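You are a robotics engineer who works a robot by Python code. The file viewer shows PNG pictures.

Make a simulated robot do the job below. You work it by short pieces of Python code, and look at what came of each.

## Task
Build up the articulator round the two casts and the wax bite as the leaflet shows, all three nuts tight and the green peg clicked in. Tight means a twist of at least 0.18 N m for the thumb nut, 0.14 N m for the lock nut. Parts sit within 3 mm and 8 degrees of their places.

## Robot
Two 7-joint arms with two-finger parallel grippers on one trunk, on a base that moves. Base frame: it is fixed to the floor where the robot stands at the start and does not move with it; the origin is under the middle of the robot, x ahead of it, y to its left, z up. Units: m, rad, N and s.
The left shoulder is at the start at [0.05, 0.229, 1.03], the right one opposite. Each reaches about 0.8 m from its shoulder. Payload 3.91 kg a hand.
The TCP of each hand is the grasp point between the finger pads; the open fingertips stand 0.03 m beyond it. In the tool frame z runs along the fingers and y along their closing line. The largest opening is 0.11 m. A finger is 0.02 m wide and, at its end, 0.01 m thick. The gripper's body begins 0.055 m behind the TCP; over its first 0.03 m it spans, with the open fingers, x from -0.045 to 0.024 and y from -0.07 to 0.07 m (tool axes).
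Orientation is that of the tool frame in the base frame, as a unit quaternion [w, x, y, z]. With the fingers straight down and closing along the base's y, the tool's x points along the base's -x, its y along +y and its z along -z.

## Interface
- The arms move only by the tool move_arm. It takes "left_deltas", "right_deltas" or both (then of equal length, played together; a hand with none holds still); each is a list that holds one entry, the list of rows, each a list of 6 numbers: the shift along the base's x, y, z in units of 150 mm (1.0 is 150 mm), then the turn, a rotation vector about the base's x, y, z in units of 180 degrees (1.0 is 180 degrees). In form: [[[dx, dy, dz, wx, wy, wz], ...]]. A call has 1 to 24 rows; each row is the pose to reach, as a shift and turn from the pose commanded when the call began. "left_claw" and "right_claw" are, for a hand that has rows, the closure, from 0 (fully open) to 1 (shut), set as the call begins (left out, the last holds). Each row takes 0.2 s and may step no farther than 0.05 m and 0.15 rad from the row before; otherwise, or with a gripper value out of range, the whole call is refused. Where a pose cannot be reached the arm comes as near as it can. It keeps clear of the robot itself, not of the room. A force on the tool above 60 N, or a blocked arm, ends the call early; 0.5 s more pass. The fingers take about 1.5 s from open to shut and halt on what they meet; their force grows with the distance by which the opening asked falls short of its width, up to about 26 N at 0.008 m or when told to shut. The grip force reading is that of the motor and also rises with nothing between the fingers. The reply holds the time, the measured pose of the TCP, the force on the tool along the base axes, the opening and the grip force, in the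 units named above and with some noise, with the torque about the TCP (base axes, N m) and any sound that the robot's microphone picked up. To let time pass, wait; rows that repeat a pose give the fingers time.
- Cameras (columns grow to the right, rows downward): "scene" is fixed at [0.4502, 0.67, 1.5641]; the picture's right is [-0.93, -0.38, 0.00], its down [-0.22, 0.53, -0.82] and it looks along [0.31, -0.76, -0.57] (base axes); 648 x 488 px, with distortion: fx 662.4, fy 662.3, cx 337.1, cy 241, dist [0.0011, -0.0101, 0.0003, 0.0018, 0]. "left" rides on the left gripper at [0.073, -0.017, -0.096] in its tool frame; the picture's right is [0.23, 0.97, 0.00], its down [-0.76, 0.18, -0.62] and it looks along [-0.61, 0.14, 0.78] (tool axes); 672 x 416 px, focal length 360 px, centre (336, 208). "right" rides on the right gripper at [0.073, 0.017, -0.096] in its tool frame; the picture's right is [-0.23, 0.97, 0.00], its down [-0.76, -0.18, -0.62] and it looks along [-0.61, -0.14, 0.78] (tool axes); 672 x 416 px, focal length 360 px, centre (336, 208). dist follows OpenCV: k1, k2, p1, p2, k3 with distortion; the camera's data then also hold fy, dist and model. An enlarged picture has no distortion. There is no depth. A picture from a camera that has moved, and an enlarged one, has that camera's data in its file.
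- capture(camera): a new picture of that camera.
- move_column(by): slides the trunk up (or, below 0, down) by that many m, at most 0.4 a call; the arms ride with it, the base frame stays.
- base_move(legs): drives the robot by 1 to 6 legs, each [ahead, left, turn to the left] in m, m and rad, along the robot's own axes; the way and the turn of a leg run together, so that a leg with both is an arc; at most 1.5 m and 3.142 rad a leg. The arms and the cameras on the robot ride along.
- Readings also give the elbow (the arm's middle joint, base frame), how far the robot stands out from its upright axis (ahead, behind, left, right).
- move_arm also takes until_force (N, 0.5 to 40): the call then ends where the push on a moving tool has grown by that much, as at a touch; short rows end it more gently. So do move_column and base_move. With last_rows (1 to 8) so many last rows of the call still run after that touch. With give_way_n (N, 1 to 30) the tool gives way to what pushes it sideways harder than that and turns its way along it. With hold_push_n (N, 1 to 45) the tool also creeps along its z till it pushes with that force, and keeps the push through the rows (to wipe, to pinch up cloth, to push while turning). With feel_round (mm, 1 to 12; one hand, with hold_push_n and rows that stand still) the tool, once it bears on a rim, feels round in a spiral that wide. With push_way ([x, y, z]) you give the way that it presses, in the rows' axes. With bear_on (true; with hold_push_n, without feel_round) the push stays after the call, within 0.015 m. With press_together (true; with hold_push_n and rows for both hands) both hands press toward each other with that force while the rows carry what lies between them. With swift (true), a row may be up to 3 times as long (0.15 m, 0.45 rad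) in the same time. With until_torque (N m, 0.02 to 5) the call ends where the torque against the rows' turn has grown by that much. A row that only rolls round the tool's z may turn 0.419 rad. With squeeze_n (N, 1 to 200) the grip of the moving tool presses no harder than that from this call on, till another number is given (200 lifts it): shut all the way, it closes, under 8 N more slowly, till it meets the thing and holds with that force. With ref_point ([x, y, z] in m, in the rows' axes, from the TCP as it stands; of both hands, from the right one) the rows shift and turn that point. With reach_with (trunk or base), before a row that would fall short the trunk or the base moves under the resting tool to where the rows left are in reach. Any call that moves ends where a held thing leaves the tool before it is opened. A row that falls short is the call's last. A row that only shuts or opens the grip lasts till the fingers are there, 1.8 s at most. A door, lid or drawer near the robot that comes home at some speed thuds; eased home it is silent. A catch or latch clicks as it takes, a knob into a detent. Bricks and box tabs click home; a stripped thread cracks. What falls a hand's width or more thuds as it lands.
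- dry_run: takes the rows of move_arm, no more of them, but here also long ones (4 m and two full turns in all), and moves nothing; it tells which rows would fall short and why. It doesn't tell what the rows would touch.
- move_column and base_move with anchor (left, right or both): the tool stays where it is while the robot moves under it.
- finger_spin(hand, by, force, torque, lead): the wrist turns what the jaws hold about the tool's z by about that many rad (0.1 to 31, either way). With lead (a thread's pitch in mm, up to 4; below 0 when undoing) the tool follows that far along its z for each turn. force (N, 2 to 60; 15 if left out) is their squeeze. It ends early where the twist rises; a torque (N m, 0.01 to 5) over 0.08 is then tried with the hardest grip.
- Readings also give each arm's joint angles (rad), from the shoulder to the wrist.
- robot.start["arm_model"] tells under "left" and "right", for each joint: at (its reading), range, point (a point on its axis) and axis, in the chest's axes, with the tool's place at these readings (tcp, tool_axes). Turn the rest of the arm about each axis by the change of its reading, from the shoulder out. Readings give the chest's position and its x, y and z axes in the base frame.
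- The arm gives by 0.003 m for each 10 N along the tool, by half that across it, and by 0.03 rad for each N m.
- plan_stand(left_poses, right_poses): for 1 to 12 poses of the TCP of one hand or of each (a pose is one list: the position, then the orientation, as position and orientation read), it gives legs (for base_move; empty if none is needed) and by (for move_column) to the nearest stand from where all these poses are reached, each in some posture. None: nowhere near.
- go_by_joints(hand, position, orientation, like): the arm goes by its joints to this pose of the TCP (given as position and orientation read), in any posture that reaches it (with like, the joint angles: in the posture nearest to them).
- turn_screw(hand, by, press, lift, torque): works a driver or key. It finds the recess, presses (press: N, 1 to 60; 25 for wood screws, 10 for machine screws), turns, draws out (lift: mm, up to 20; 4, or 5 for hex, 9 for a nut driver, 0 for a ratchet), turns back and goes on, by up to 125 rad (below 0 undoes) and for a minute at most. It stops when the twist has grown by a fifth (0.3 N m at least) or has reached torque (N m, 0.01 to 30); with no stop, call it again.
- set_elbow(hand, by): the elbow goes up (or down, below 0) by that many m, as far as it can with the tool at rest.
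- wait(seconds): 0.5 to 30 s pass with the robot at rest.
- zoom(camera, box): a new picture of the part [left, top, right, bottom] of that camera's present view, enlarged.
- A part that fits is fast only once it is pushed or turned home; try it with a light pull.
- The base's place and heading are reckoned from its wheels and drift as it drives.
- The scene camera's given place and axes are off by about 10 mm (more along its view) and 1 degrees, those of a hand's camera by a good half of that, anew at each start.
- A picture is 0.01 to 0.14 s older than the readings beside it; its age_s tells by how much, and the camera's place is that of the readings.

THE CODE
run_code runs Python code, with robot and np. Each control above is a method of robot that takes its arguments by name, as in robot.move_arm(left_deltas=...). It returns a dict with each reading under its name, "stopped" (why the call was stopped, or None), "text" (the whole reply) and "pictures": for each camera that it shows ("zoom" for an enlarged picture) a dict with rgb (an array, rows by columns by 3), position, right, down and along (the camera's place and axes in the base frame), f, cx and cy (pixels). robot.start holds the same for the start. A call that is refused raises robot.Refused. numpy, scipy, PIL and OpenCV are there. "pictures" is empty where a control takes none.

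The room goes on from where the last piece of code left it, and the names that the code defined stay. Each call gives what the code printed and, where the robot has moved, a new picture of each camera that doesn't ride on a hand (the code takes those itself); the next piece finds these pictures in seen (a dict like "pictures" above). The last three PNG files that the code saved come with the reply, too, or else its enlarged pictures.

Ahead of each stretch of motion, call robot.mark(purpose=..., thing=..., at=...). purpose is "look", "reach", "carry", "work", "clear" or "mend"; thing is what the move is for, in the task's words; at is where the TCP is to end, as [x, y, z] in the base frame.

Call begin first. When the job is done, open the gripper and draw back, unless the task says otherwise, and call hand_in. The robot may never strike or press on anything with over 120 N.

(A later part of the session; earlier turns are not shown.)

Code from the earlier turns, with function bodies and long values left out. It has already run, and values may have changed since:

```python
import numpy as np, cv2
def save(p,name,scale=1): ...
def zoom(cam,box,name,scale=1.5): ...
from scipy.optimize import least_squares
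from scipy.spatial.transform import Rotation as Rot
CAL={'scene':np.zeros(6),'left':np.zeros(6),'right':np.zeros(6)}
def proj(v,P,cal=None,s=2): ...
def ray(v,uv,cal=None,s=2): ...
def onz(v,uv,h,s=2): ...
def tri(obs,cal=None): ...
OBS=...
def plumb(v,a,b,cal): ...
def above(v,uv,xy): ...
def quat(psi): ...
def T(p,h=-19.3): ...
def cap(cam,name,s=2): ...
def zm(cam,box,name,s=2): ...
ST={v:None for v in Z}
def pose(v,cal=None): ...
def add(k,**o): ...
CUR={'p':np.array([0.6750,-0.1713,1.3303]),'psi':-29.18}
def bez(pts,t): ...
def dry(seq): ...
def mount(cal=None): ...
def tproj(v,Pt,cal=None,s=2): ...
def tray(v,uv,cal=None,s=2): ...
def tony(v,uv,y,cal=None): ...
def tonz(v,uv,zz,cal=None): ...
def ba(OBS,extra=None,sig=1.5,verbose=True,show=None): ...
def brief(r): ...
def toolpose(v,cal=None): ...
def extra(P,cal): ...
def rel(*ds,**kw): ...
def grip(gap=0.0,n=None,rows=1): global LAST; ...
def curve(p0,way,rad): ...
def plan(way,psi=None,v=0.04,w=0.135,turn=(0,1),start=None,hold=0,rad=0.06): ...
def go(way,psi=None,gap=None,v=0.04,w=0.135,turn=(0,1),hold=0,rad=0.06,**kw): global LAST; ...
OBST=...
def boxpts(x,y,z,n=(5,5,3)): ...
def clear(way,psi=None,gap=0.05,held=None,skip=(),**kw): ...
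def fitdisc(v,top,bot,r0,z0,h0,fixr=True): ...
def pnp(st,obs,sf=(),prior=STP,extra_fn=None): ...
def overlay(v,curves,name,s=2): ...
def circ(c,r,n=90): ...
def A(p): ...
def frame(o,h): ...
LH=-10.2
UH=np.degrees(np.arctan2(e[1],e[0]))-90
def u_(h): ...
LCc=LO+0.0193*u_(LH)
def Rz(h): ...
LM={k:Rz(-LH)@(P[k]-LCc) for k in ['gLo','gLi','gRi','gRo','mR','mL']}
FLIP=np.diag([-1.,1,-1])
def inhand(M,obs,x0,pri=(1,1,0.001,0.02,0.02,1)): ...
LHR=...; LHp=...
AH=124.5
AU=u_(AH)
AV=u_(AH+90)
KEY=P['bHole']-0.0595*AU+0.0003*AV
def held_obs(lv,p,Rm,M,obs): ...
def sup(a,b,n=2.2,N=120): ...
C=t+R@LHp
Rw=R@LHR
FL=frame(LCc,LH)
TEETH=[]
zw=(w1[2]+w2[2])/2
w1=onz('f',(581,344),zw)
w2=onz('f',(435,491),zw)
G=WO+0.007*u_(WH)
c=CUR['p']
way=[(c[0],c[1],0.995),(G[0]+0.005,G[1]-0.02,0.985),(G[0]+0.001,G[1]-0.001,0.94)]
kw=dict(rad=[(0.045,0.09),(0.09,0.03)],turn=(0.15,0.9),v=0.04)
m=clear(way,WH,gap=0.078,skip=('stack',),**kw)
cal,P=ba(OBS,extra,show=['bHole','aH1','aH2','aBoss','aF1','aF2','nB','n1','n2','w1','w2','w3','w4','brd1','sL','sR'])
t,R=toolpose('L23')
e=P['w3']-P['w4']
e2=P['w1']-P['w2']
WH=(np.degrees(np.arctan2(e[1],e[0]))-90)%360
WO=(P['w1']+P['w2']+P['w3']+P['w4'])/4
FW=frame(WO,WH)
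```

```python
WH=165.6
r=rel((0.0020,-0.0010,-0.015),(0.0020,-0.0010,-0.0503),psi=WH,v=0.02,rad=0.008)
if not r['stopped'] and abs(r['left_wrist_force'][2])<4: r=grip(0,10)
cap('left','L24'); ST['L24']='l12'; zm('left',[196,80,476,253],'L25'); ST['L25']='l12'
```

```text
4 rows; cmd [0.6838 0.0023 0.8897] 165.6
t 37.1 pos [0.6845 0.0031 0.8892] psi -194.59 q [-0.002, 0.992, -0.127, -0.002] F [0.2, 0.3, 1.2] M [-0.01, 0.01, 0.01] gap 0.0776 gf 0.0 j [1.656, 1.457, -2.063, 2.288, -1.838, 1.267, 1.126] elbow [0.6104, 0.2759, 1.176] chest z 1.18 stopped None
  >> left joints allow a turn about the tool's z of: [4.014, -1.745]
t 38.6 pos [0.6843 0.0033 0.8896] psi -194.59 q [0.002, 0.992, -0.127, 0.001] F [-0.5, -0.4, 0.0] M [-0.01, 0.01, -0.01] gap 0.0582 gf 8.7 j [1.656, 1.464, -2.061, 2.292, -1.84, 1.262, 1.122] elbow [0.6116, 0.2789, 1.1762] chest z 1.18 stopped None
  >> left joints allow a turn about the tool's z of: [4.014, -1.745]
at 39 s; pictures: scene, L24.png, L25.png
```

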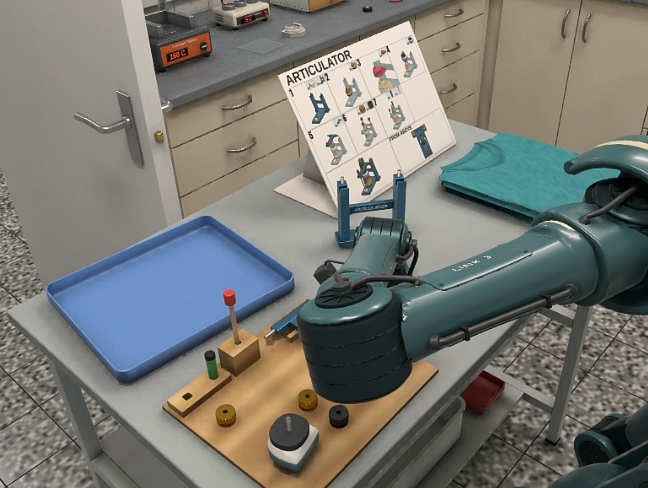

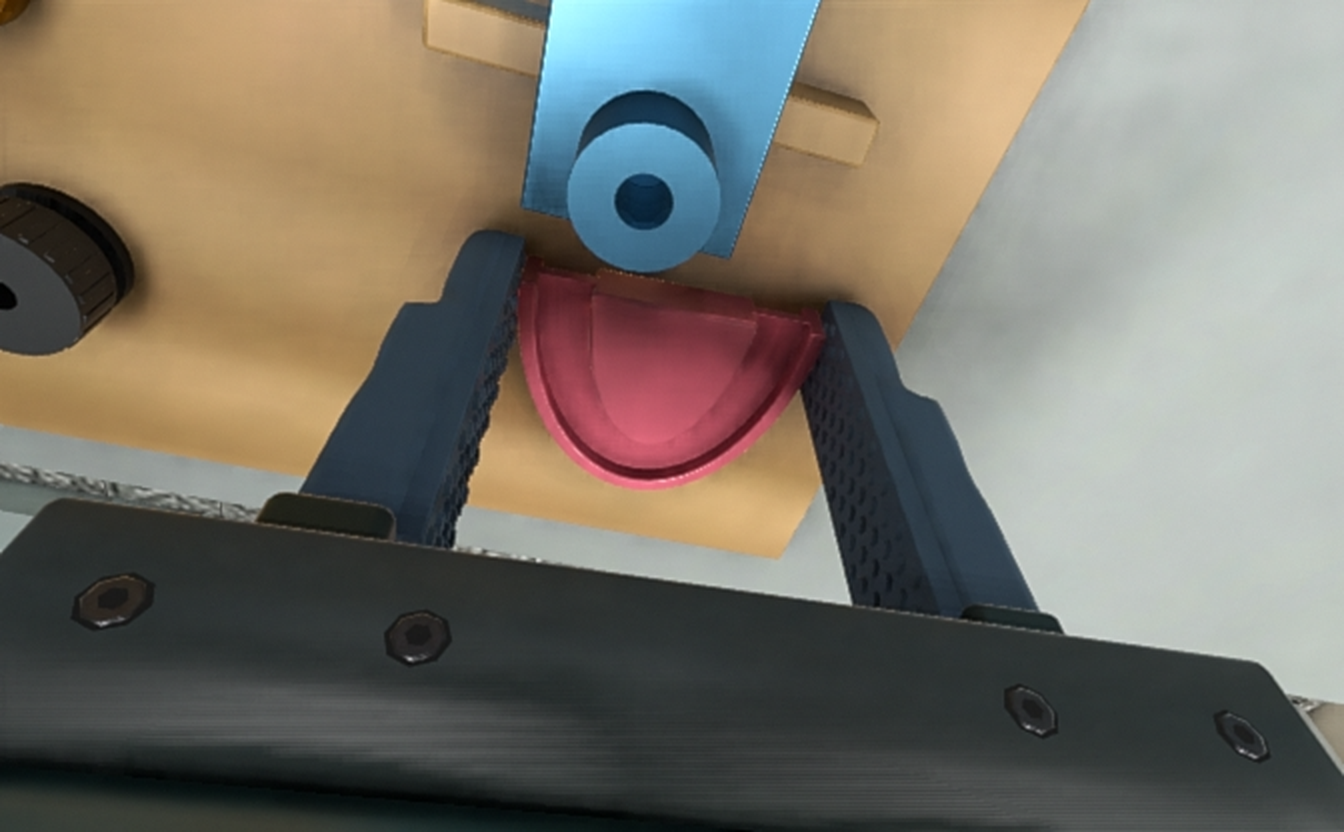

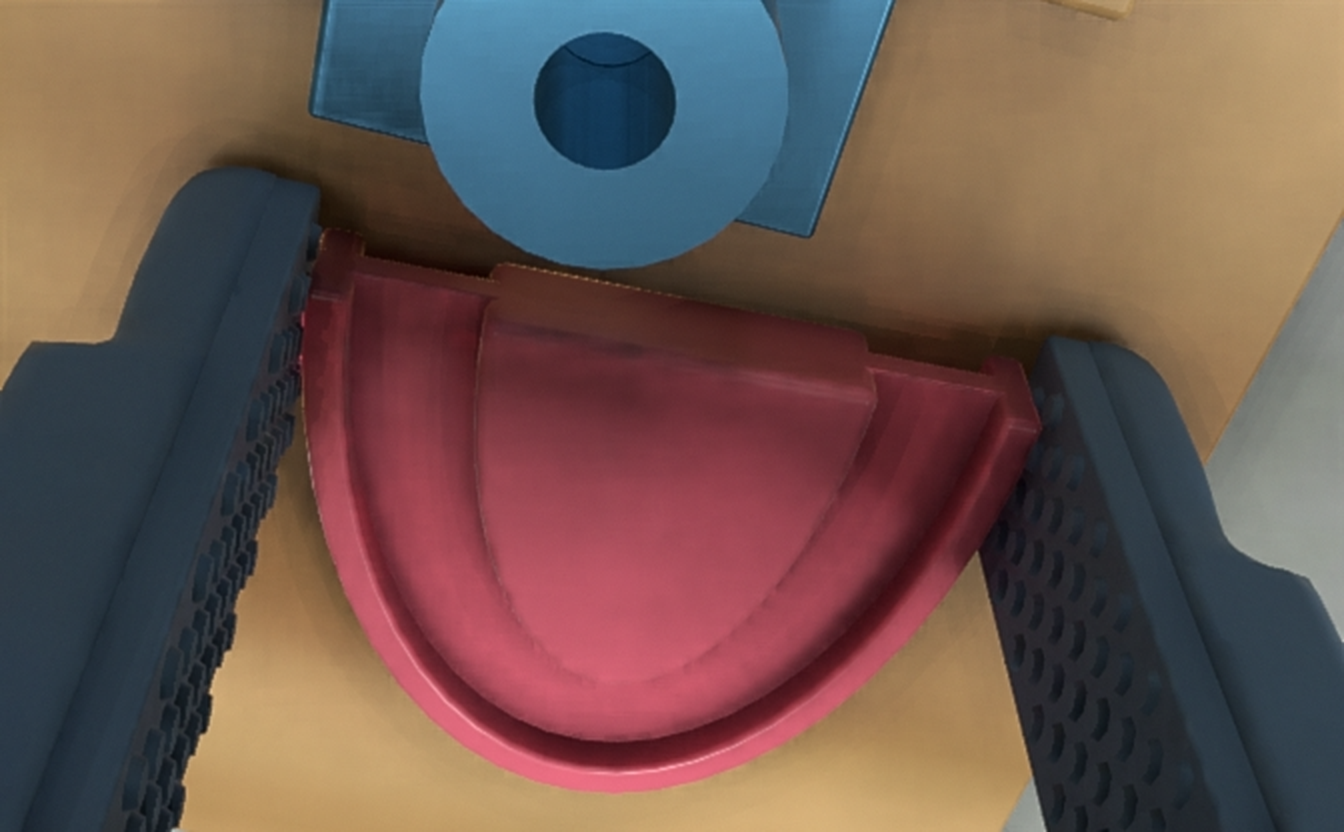

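```python
WB=WO.copy(); WB[2]-=0.011
WM={k:Rz(-WH)@(P[k]-WB) for k in ['w1','w2','w3','w4']}
WHp,WHR=inhand(WM,[('L25','w4',(308,296)),('L25','w3',(1041,428)),('L25','w2',(483,322)),('L25','w1',(876,399))],np.array([0.0055,0,0.0318,0,0,0]),pri=(1,1,0.001,0.02,0.01,1))
KEY=P['bHole']-0.0595*AU+0.0003*AV
WT=KEY-0.0188*AU+np.array([0,0,0.0478-0.004])
yaw=np.degrees(Rot.from_matrix(FLIP@WHR).as_rotvec()[2]); psi=AH-yaw
T_=WT-Rz(psi)@FLIP@WHp+np.array([0.0010,-0.0008,0]); print(T_,psi)
del OBST['wax']
c=CUR['p']; way=[(c[0],c[1],0.975),(T_[0]-0.012,T_[1]+0.018,0.995),(T_[0],T_[1],T_[2]+0.018)]
kw=dict(rad=[(0.05,0.08),(0.09,0.03)],turn=(0.15,0.85),v=0.038)
m=clear(way,psi,gap=0.06,held=(0.03,0.033),**kw)
robot.mark(purpose='carry',thing='wax bite',at=[float(x) for x in T_])
r=go(way,psi,**kw)
cap('left','L26'); ST['L26']='l13'; zm('left',[196,80,476,253],'L27'); ST['L27']='l13'; zm('scene',[327,195,435,276],'S12')
```

```text
in hand [ 0.0056 -0.0001  0.0319] rot deg [0.227 0.008 0.662] res [-0.7 -1.   0.6 -0.8  1.2  1.2 -1.2  0.7  0.  -0.   0.1  0.2  0.   0. ]
[ 0.7824 -0.2599  0.9418] 123.83803977591921
11 rows; near: {('fing', 'arm'): 0.0166, ('held', 'arm'): -0.0074, ('held', 'stack'): 0.0128, ('fing', 'stack'): 0.0158, ('held', 'postL'): 0.0205, ('held', 'postR'): 0.0214}
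11 rows; cmd [ 0.7824 -0.2599  0.9598] 123.83803977591921
t 41.3 pos [ 0.7838 -0.2596  0.9585] psi -235.95 q [0.0, 0.883, -0.469, 0.0] F [-0.2, -0.6, -0.1] M [-0.03, -0.01, -0.01] gap 0.0581 gf 9.4 j [1.698, 0.546, -1.862, 1.506, -1.445, 1.354, 0.463] elbow [0.7238, 0.0299, 1.2085] chest z 1.1813 stopped None
  >> left joints allow a turn about the tool's z of: [3.316, -2.793]
at 41 s; pictures: scene, L26.png, L27.png, S12.png
```

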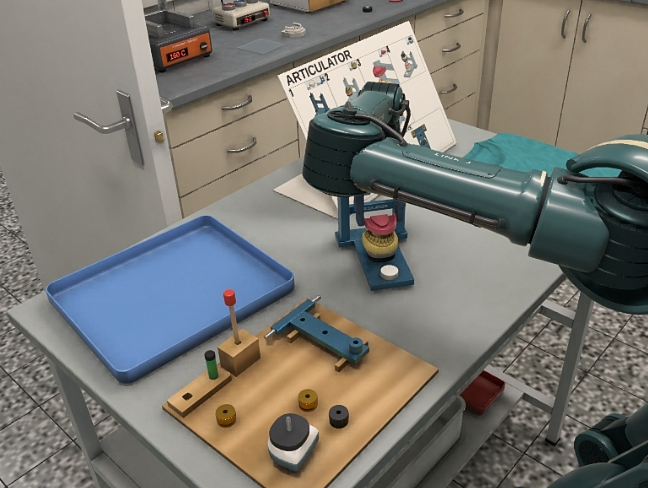

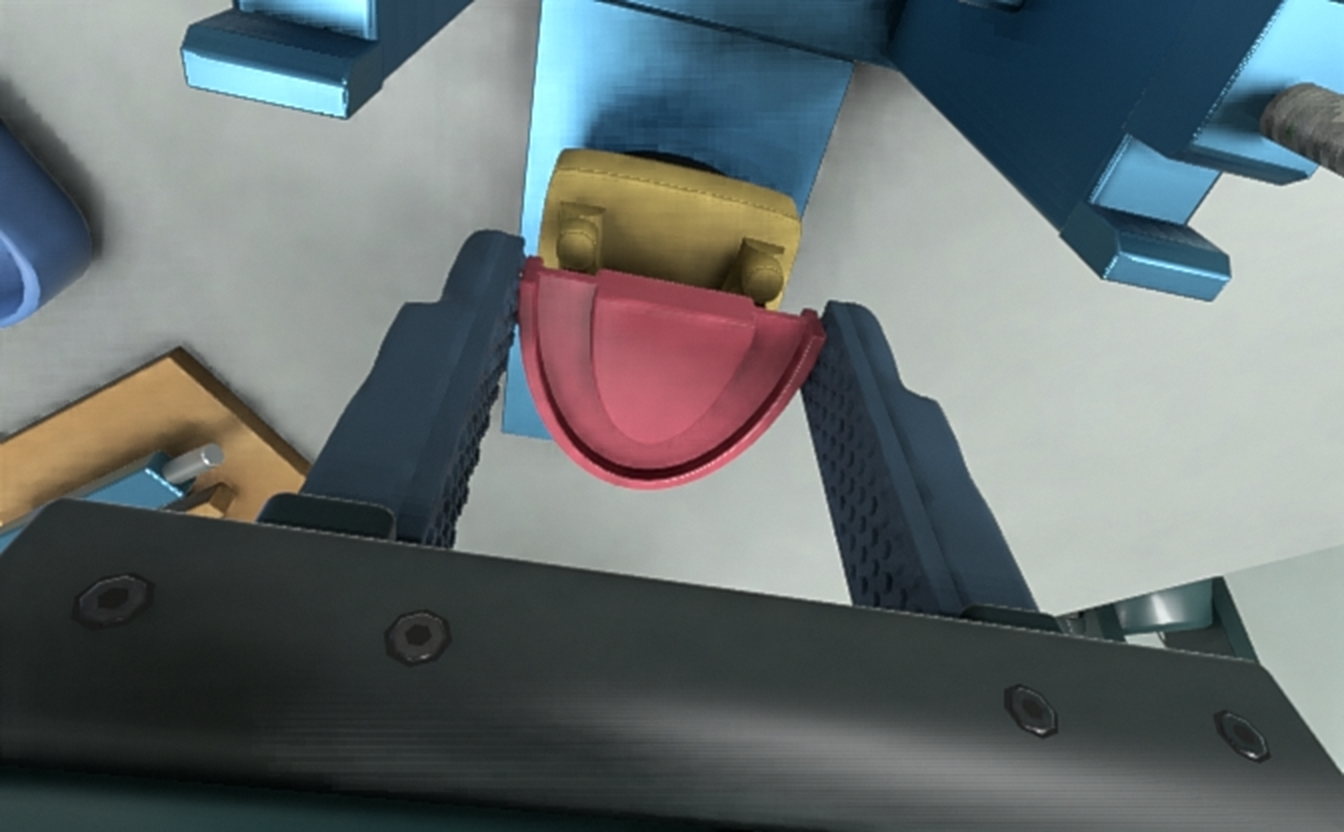

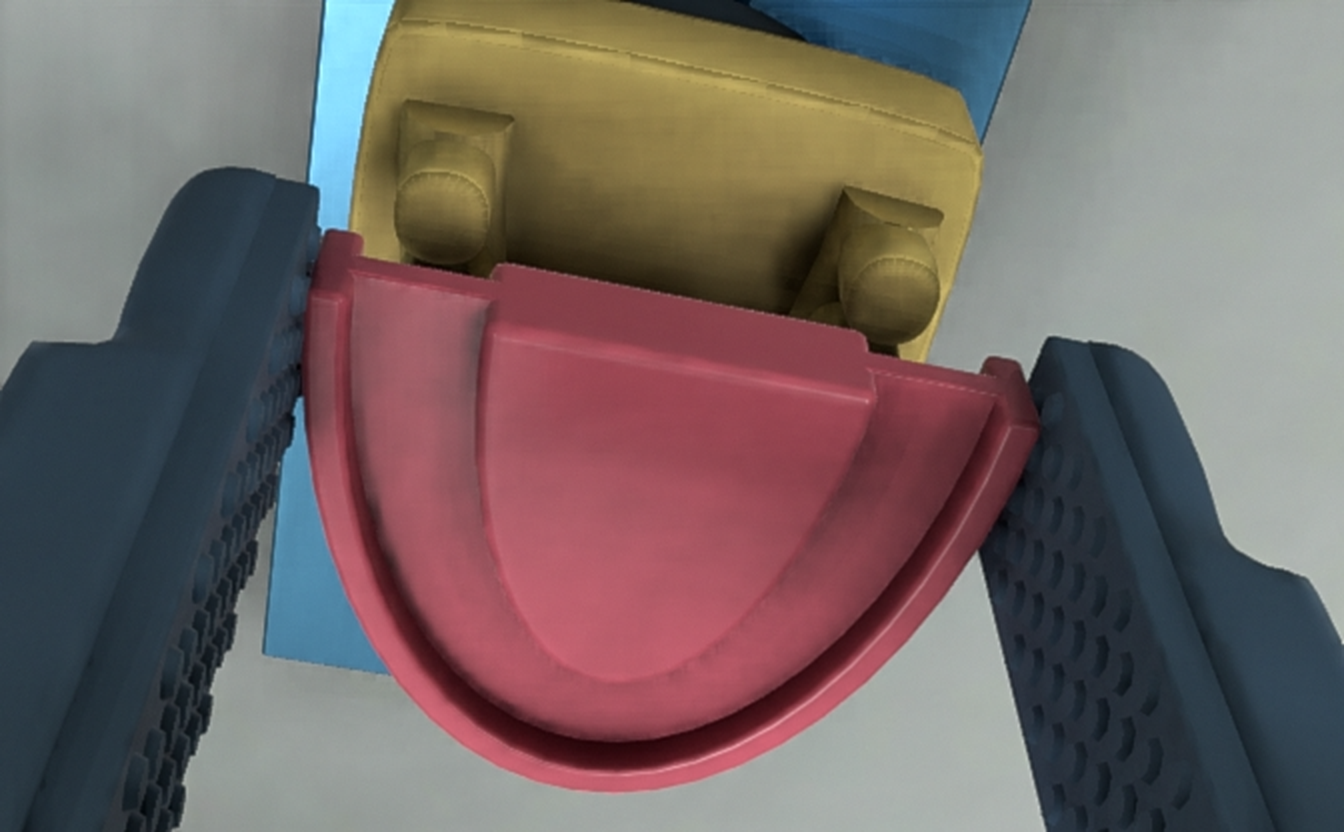

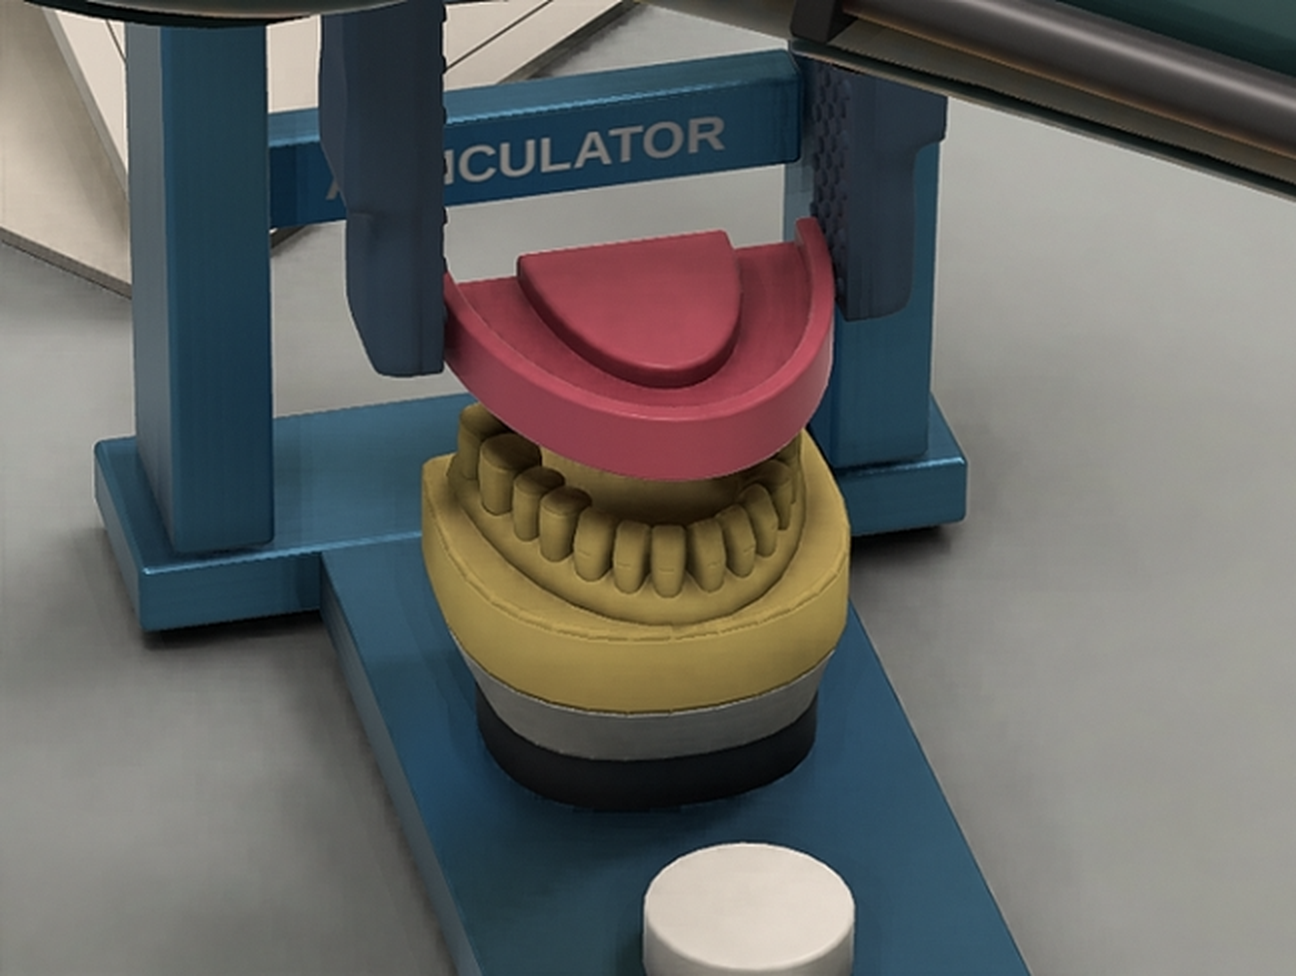

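```python
pnp('l13',[('L26','bJR',(853,63)),('L27','bFL',(263,654)),('L26','brd2',(172,356))],extra_fn=held_obs('L26',WHp,WHR,WM,[('S12','w2',(517,256)),('S12','w1',(725,229)),('S12','w3',(812,217))]))
t,R=toolpose('L26'); C=t+R@WHp; Rw=R@WHR; print('tool',t,'wax',C,Rot.from_matrix(Rw).as_euler('ZYX',degrees=True),'to target',WT-C)
def objpose(M,obs,x0,pri=(1,1,0.0005,0.003,0.003,1)):
    def f(x):
        Rm=Rot.from_euler('ZYX',x[[5,4,3]]).as_matrix()
        return np.concatenate([(proj(v,x[:3]+Rm@M[k])-uv)/2 for v,k,uv in obs]+[(x-x0)/np.array(pri)])
    s=least_squares(f,x0,x_scale=0.001); print('obj',s.x[:3],'rpy',np.degrees(s.x[3:]),'res',s.fun.round(1)); return s.x
xl=objpose(LM,[('L27','gRo',(404,100)),('L27','gRi',(514,117)),('L27','gLi',(847,186)),('L27','gLo',(942,211)),('L27','mR',(441,217)),('L27','mL',(891,300))],np.r_[KEY,0,0,np.radians(AH)])
print(KEY)
```

```text
l13 [-0.0016  0.0005 -0.      0.0006  0.0012  0.0007] res [ 0.8  0.8  1.1 -0.3 -0.7  0.9 -0.1  0.3 -0.7 -0.5  1.8 -0.6]
tool [ 0.7816 -0.2594  0.9593] wax [ 0.7848 -0.264   0.9273] [124.5798   0.0422   0.2403] to target [-0.0003  0.0003 -0.0174]
obj [ 0.7743 -0.2488  0.8663] rpy [ -0.0067  -0.0241 124.403 ] res [ 1.1 -0.2 -0.2 -0.4 -0.6 -0.2  0.3 -0.4 -0.1  0.7 -0.5  0.3  0.  -0.   0.5 -0.  -0.1 -0. ]
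[ 0.7739 -0.2482  0.8661]
at 41 s; pictures: none, as the robot has not moved
```

```python
r=rel((0,0,-0.021),v=0.003,until_force=3)
cap('left','L28'); ST['L28']='l14'; zm('left',[196,80,476,253],'L29'); ST['L29']='l14'; zm('scene',[327,195,435,276],'S13')
```

```text
9 rows; cmd [ 0.7824 -0.2599  0.9388] 123.83803977591921
t 43.6 pos [ 0.7843 -0.2603  0.9411] psi -235.79 q [0.0, 0.884, -0.468, 0.0] F [0.0, -0.1, 0.3] M [0.02, 0.02, -0.03] gap 0.0581 gf 8.8 j [1.669, 0.543, -1.871, 1.499, -1.466, 1.328, 0.464] elbow [0.7241, 0.0266, 1.2045] chest z 1.1813 stopped stopped in row 9 (left hand): the force on the tool changed by as much as was asked; the commanded pose now lies on the row's line, as far along as the tool got
  >> left joints allow a turn about the tool's z of: [3.316, -2.618]
  >> stopped in row 9 (left hand): the force on the tool changed by as much as was asked; the commanded pose now lies on the row's line, as far along as the tool got
at 44 s; pictures: scene, L28.png, L29.png, S13.png
```

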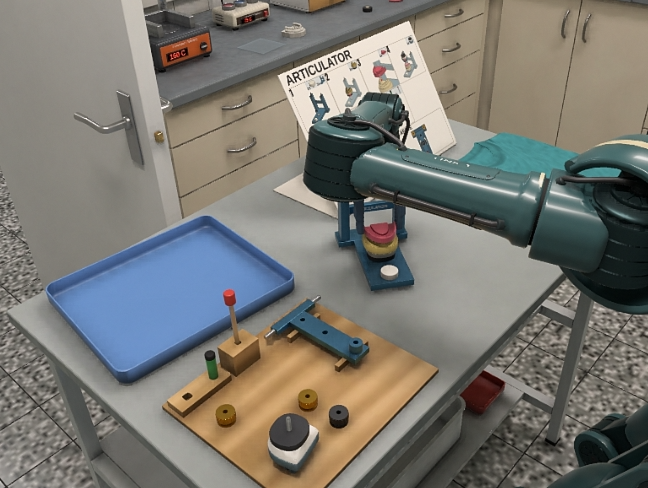

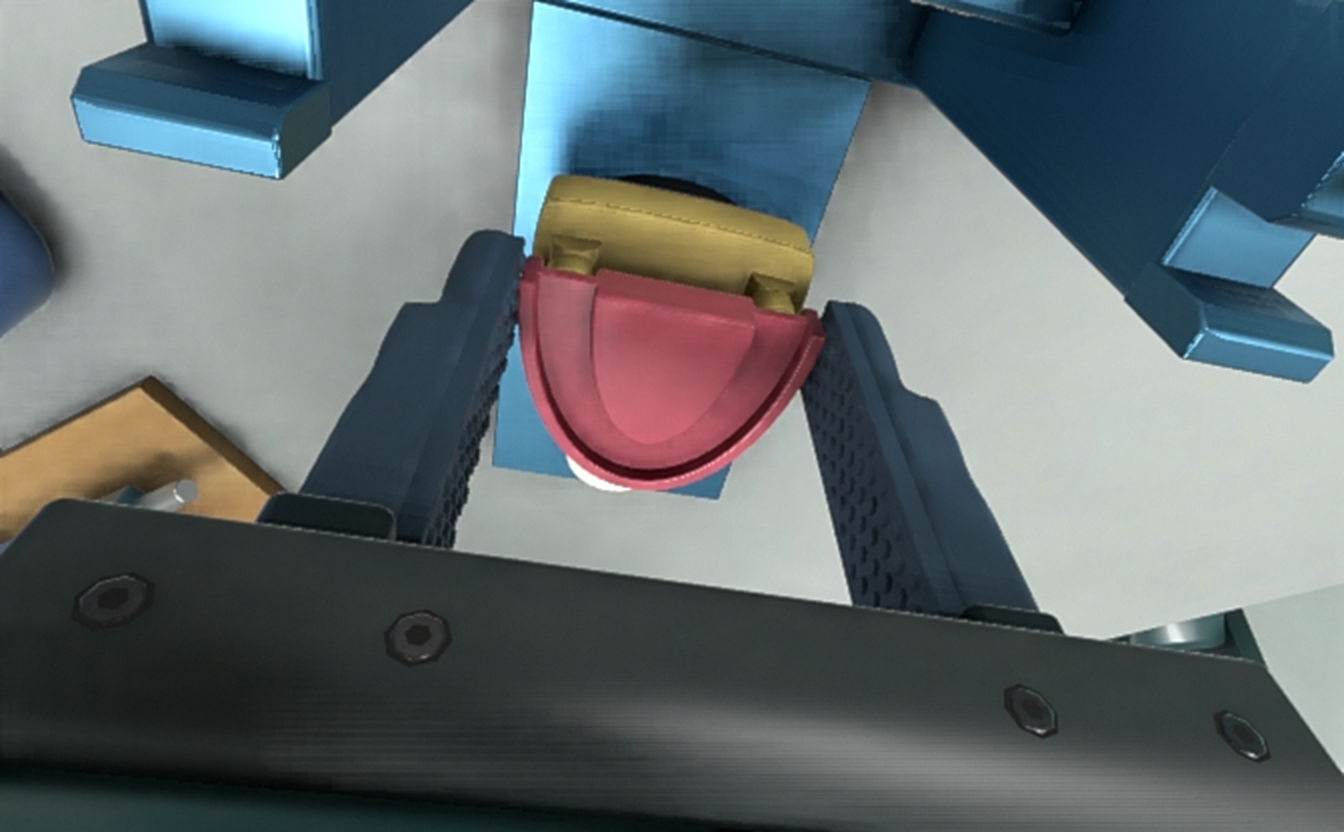

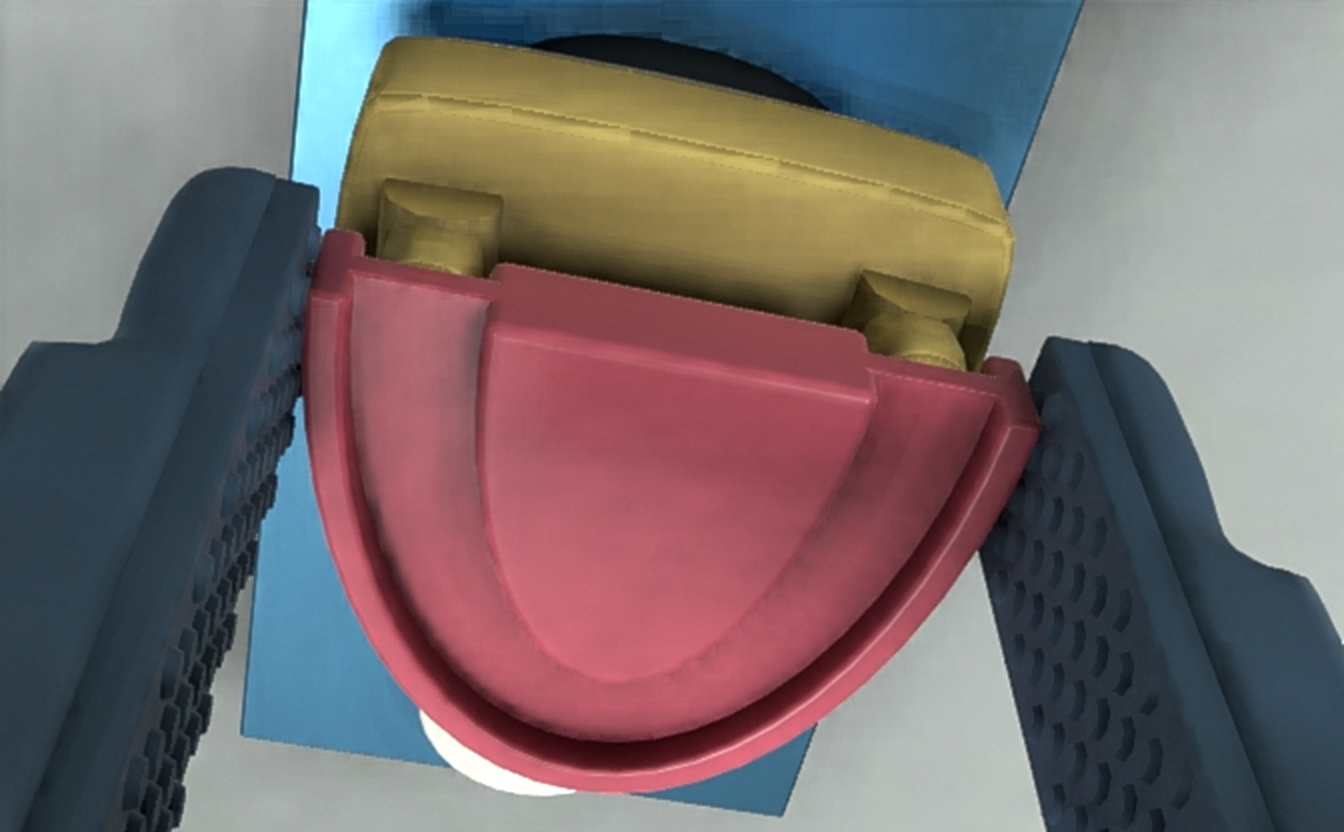

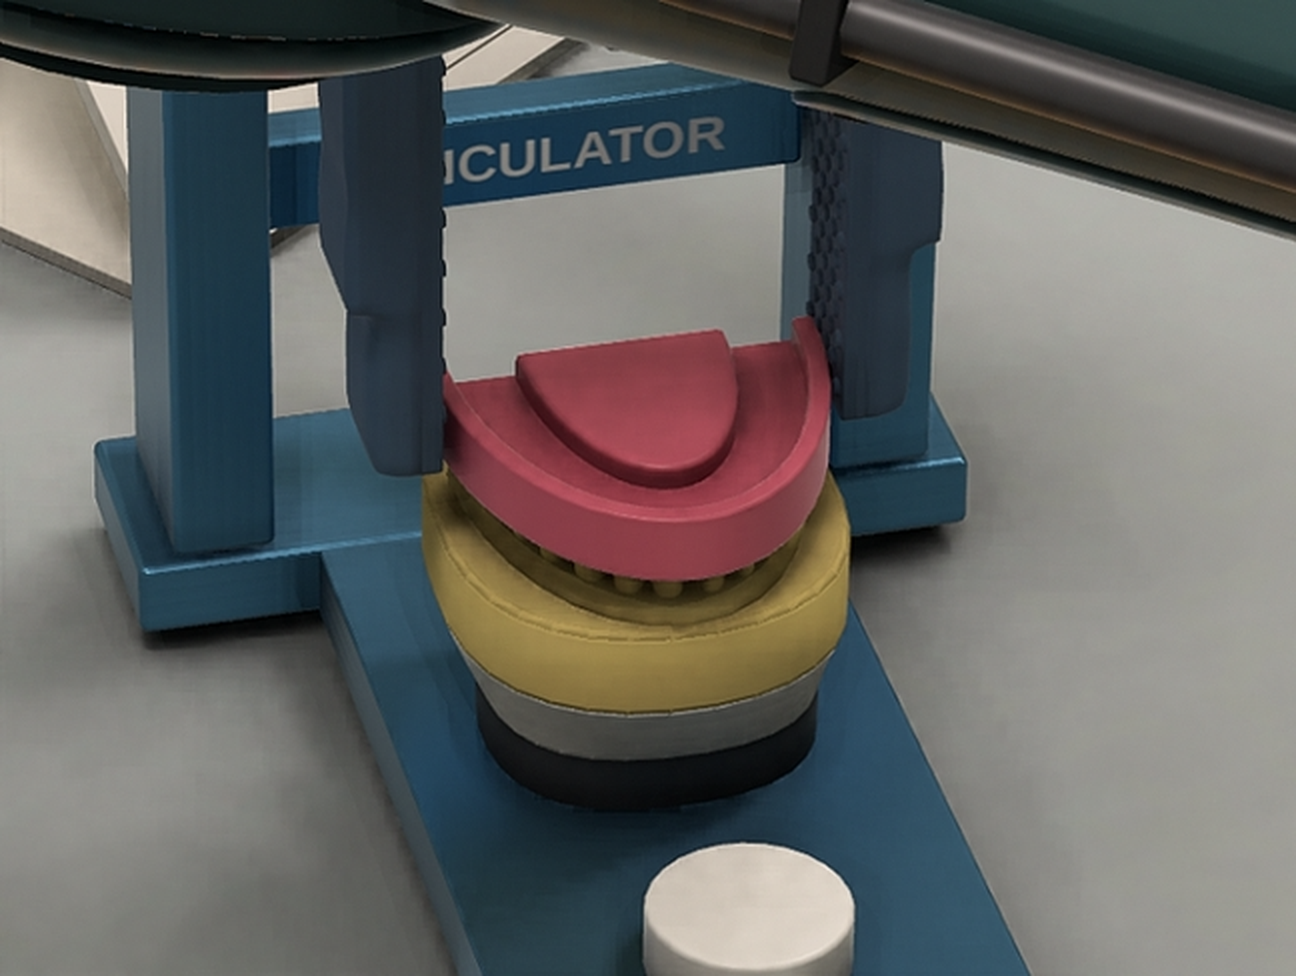

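```python
CUR['p']=np.array([0.7824,-0.2599,0.942])
robot.mark(purpose='clear',thing='wax bite',at=[0.782,-0.26,0.99])
grip(0.07)
OBST['stack']=(0.7735,-0.248,.03,.921)
us=tri({'d':(470,419),'L1':(932,664)}); G=us-0.004*u_(UH); c=CUR['p']
way=[(c[0],c[1],1.01),(G[0]+0.002,G[1]-0.02,1.02),(G[0],G[1],0.972)]
kw=dict(rad=[(0.04,0.09),(0.10,0.035)],turn=(0.12,0.92),v=0.045,w=0.142)
m=clear(way,UH,gap=0.082,skip=('stack',),**kw); clear(way,UH,gap=0.082,**kw)
if m>0.008:
    robot.mark(purpose='reach',thing='upper cast',at=[G[0],G[1],0.9025])
    go(way,UH,gap=0.082,**kw)
    cap('left','L30'); ST['L30']='l15'; zm('left',[206,10,476,177],'L31'); ST['L31']='l15'; zm('scene',[327,195,435,276],'S14')
```

```text
t 44.2 pos [ 0.7843 -0.2603  0.941 ] psi -235.79 q [0.0, 0.884, -0.468, 0.0] F [0.0, -0.3, 0.3] M [-0.03, 0.02, -0.02] gap 0.0703 gf 0.1 j [1.669, 0.543, -1.871, 1.499, -1.466, 1.326, 0.464] elbow [0.7241, 0.0266, 1.2045] chest z 1.1813 stopped None
  >> left joints allow a turn about the tool's z of: [3.316, -2.618]
19 rows; near: {('body', 'postL'): 0.0209, ('body', 'postR'): 0.0222, ('fing', 'upper'): 0.012}
19 rows; near: {('fing', 'stack'): 0.0104, ('body', 'postL'): 0.0209, ('body', 'postR'): 0.0222, ('fing', 'upper'): 0.012}
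19 rows; cmd [0.731  0.1904 0.972 ] -2.683523641356288
t 48.4 pos [0.731  0.1902 0.972 ] psi -2.52 q [0.001, 0.022, 1.0, 0.001] F [-0.4, 0.3, -1.0] M [-0.01, 0.03, 0.03] gap 0.0821 gf 0.1 j [1.871, 1.983, -1.843, 2.046, -1.677, 1.63, -2.602] elbow [0.47, 0.3374, 1.1473] chest z 1.1824 stopped None
  >> left joints allow a turn about the tool's z of: [0.349, -5.585]
at 48 s; pictures: scene, L30.png, L31.png, S14.png
```

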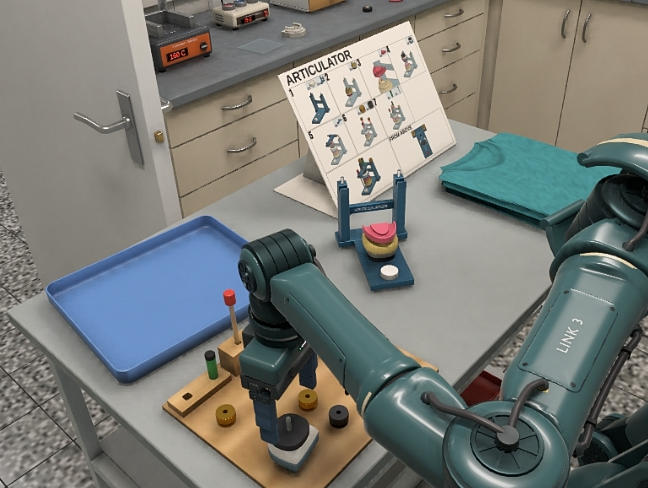

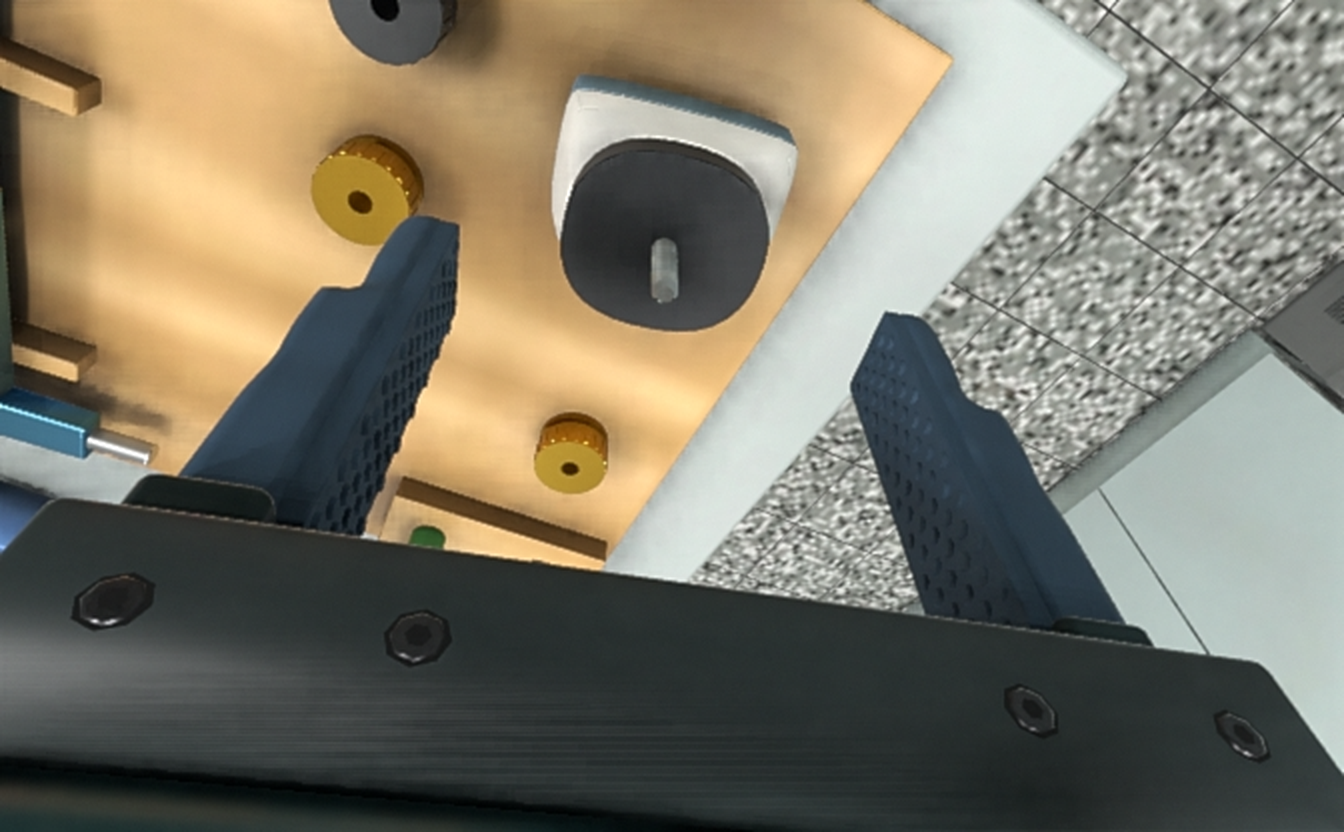

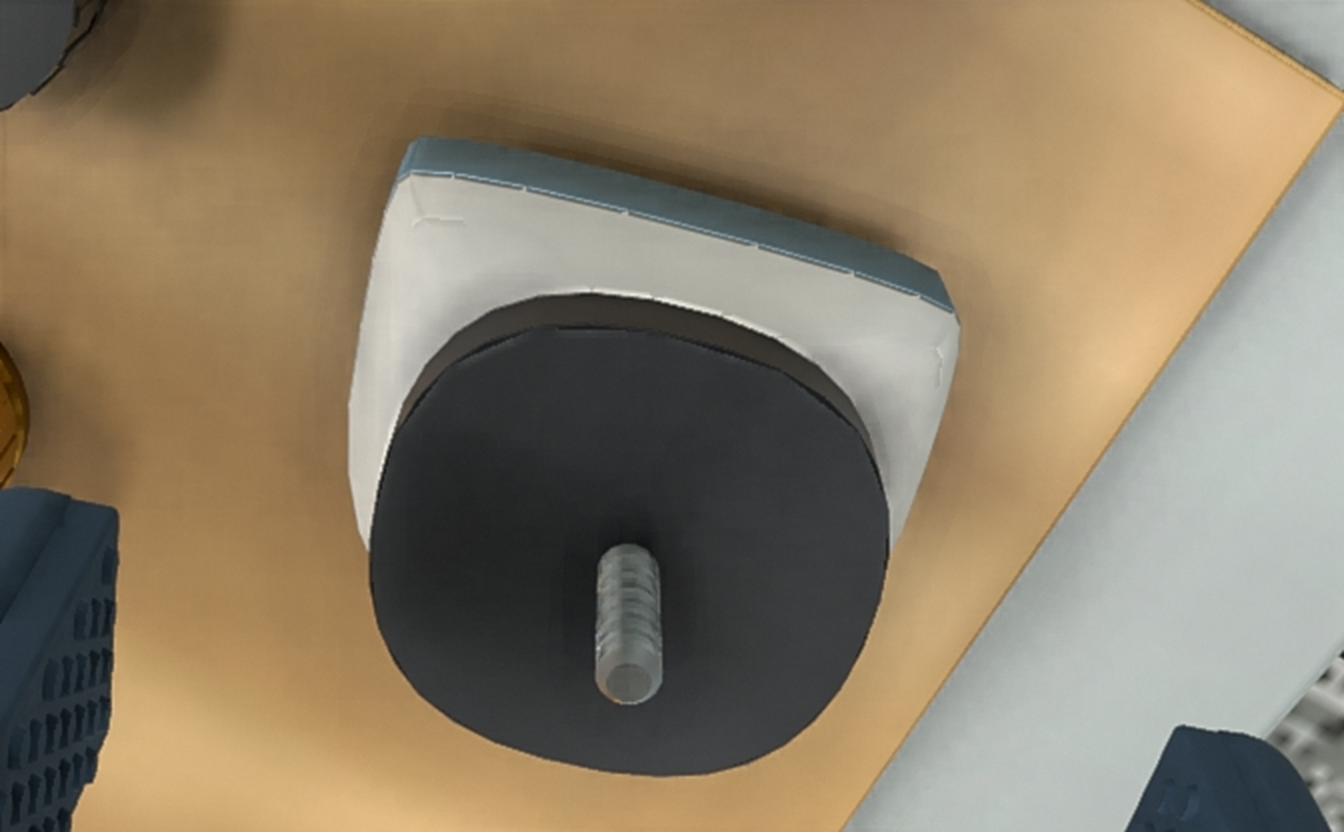

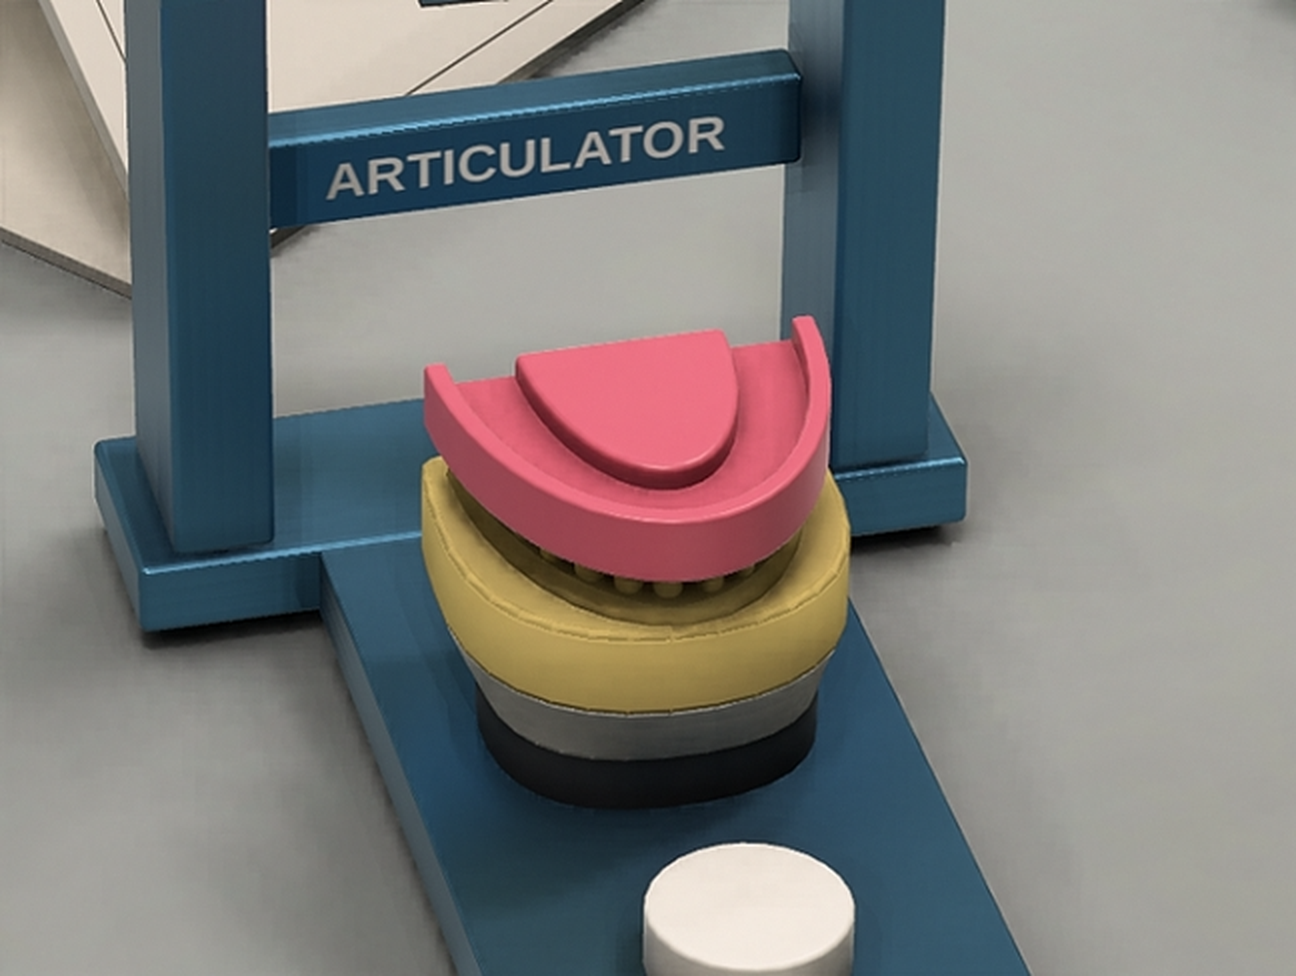

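```python
add('n1',L30=(360,202)); add('n2',L30=(570,468)); add('nB',L30=(385,7)); add('rk1',L30=(605,560)); add('brd4',L30=(953,61),L1=(1231,459))
add('ut',d=(457,272),L31=(629,682)); add('ua',d=(680,680),L31=(757,244)); add('ub',d=(740,588),L31=(627,212)); add('uc',d=(630,753),L31=(853,273))
add('uL',d=(563,833),L31=(956,317)); add('uR',d=(822,436),L31=(398,180))
cal,P=ba(OBS,extra,show=['bHole','aH1','aH2','nB','n1','n2','rk1','brd4','ut','ua','ub','uc','uL','uR','sL','sR']); CAL.update(cal)
t,R=toolpose('L31'); print('tool',t,CUR)
for a,b in [('uL','uR'),('ua','ub')]: e=P[a]-P[b]; print(np.degrees(np.arctan2(e[1],e[0]))-90,np.linalg.norm(e))
e=P['ut']-(P['uL']+P['uR'])/2; print(np.degrees(np.arctan2(e[1],e[0])),e)
zz=P['uL'][2]; q=np.array([onz('L31',uv,zz) for uv in [(453,176),(525,189),(627,212),(757,244),(853,273),(920,296)]])
for i in range(3): e=q[5-i]-q[i]; print(np.degrees(np.arctan2(e[1],e[0]))-90,(q[5-i]+q[i])/2)
print(above('L31',(629,573),P['ut']),above('d',(470,419),P['ut']))
```

```text
cost 90.62844887237972
scene [ 0.0027 -0.0056  0.0119  0.0014 -0.028   0.0104]
left [-0.0005  0.0002 -0.0002 -0.0059  0.0036  0.0099]
right [ 0.0014 -0.0006  0.012   0.0046 -0.0013 -0.0012]
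drift [ 0.0007 -0.0011  0.      0.     -0.      0.0076]
fing [ 0.      0.0006 -0.0001  0.      0.     -0.    ]
l0 [-0.0001 -0.      0.0004 -0.0002 -0.0004  0.    ]
l1 [ 0.0004  0.0002  0.0002  0.0002 -0.0001 -0.0017]
l10 [-0.0003 -0.0001  0.0006  0.0001  0.0002 -0.0004]
l11 [-0.0004  0.0007 -0.0004  0.0006  0.0003 -0.0005]
l15 [-0.      0.0007  0.0001  0.0004 -0.0003  0.0014]
l2 [-0.0005  0.0001  0.0002  0.0002  0.0011  0.0006]
l3 [ 0.0005 -0.0003 -0.0008 -0.0005  0.0001 -0.001 ]
l4 [ 0.0008  0.0001 -0.0005  0.0004 -0.0003  0.0003]
l5 [-0.0004 -0.0002  0.0008 -0.0006 -0.0001 -0.0002]
l7 [-0.0001 -0.0012 -0.0005 -0.0003 -0.0003  0.0011]
r0 [ 0.0001  0.     -0.0002 -0.      0.0002  0.    ]
fing [ 0.  0. -1.  1.  2.  1.  0.  4.  1.  0. -2. -1.  1. -9.  1.  1. -3. -1.]
sd left [0.0002 0.0004 0.0005 0.0015 0.0014 0.001 ]
bHole [ 0.7405 -0.1991  0.8662] [('g', (0, 0)), ('R1', (0, 0)), ('L3', (1, 0)), ('L12', (0, 0))]
aH1 [ 0.8217 -0.0259  0.8801] [('e', (1, 0)), ('R2', (0, -1)), ('L5', (0, 0)), ('L11', (0, 0)), ('L15', (1, 1))]
aH2 [ 0.7776 -0.0125  0.8801] [('e', (1, 0)), ('R2', (0, -1)), ('L1', (0, 0)), ('L5', (0, 0)), ('L11', (0, 1)), ('L15', (0, 1))]
nB [0.7    0.1179 0.8751] [('d', (0, 0)), ('L1', (1, 0)), ('L22', (1, 0)), ('L30', (1, 1))]
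n1 [0.7502 0.1078 0.8751] [('c', (0, 0)), ('L1', (0, -1)), ('L30', (0, 1))]
n2 [0.8409 0.1736 0.8751] [('c', (0, 0)), ('L5', (-1, 0)), ('L9', (1, 0)), ('L16', (0, 0)), ('L30', (0, 1))]
rk1 [0.8969 0.1933 0.8695] [('a', (0, 0)), ('L5', (0, -1)), ('L7', (-1, 0)), ('L30', (1, 1))]
brd4 [0.6902 0.2612 0.8581] [('L30', (-1, -1)), ('L1', (1, 1))]
ut [0.7345 0.1903 0.9281] [('d', (1, 0)), ('L31', (0, 1))]
ua [0.7079 0.1985 0.8864] [('d', (1, 0)), ('L31', (0, 1))]
ub [0.7072 0.1855 0.886 ] [('d', (1, 0)), ('L31', (0, 0))]
uc [0.7089 0.2084 0.8863] [('d', (0, 0)), ('L31', (0, 0))]
uL [0.7112 0.2196 0.8863] [('d', (-1, -1)), ('L31', (0, -1))]
uR [0.7084 0.1633 0.8845] [('d', (-2, -1)), ('L31', (0, -2))]
sL [ 0.8613 -0.2833  0.9896] [('h', (0, 0)), ('L4', (0, 0))]
sR [ 0.7758 -0.3425  0.9894] [('h', (0, 0)), ('L4', (0, 0))]
tool [0.7305 0.1908 0.9719] {'p': array([0.731 , 0.1904, 0.972 ]), 'psi': np.float64(-2.683523641356288)}
-2.855782929098922 0.05640090381852949
-2.983675457381125 0.013011562514761283
-2.770135701235411 [ 0.0248 -0.0012  0.0428]
-3.864554938959728 [0.7083 0.1921 0.8863]
-3.7935332620160978 [0.7078 0.192  0.8863]
-3.263945982928007 [0.7075 0.192  0.8863]
[0.7345 0.1904 0.9067] [0.7347 0.1904 0.9056]
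at 48 s; pictures: none, as the robot has not moved
```

```python
UH=-3.1
r=rel((-0.0005,-0.0003,-0.02),(-0.0005,-0.0003,-0.0684),psi=UH,v=0.024,rad=0.008)
if not r['stopped'] and abs(r['left_wrist_force'][2])<4: r=grip(0,24)
cap('left','L32'); ST['L32']='l16'; zm('left',[176,70,496,290],'L33'); ST['L33']='l16'
```

```text
4 rows; cmd [0.7305 0.1901 0.9036] -3.1
t 49.7 pos [0.7298 0.1904 0.903 ] psi -3.09 q [0.0, 0.027, 1.0, 0.002] F [0.6, -0.4, 0.4] M [0.0, 0.03, -0.03] gap 0.0821 gf 0.2 j [1.829, 1.963, -2.035, 2.011, -1.761, 1.412, -2.602] elbow [0.4741, 0.3403, 1.1441] chest z 1.1795 stopped None
  >> left joints allow a turn about the tool's z of: [0.349, -5.76]
t 50.8 pos [0.7299 0.1905 0.9029] psi -3.09 q [0.0, 0.027, 1.0, 0.002] F [0.6, 0.4, 0.5] M [0.0, 0.04, -0.01] gap 0.0599 gf 25.9 j [1.829, 1.963, -2.035, 2.011, -1.761, 1.412, -2.602] elbow [0.4741, 0.3403, 1.1441] chest z 1.1795 stopped None
  >> left joints allow a turn about the tool's z of: [0.349, -5.76]
at 51 s; pictures: scene, L32.png, L33.png
```

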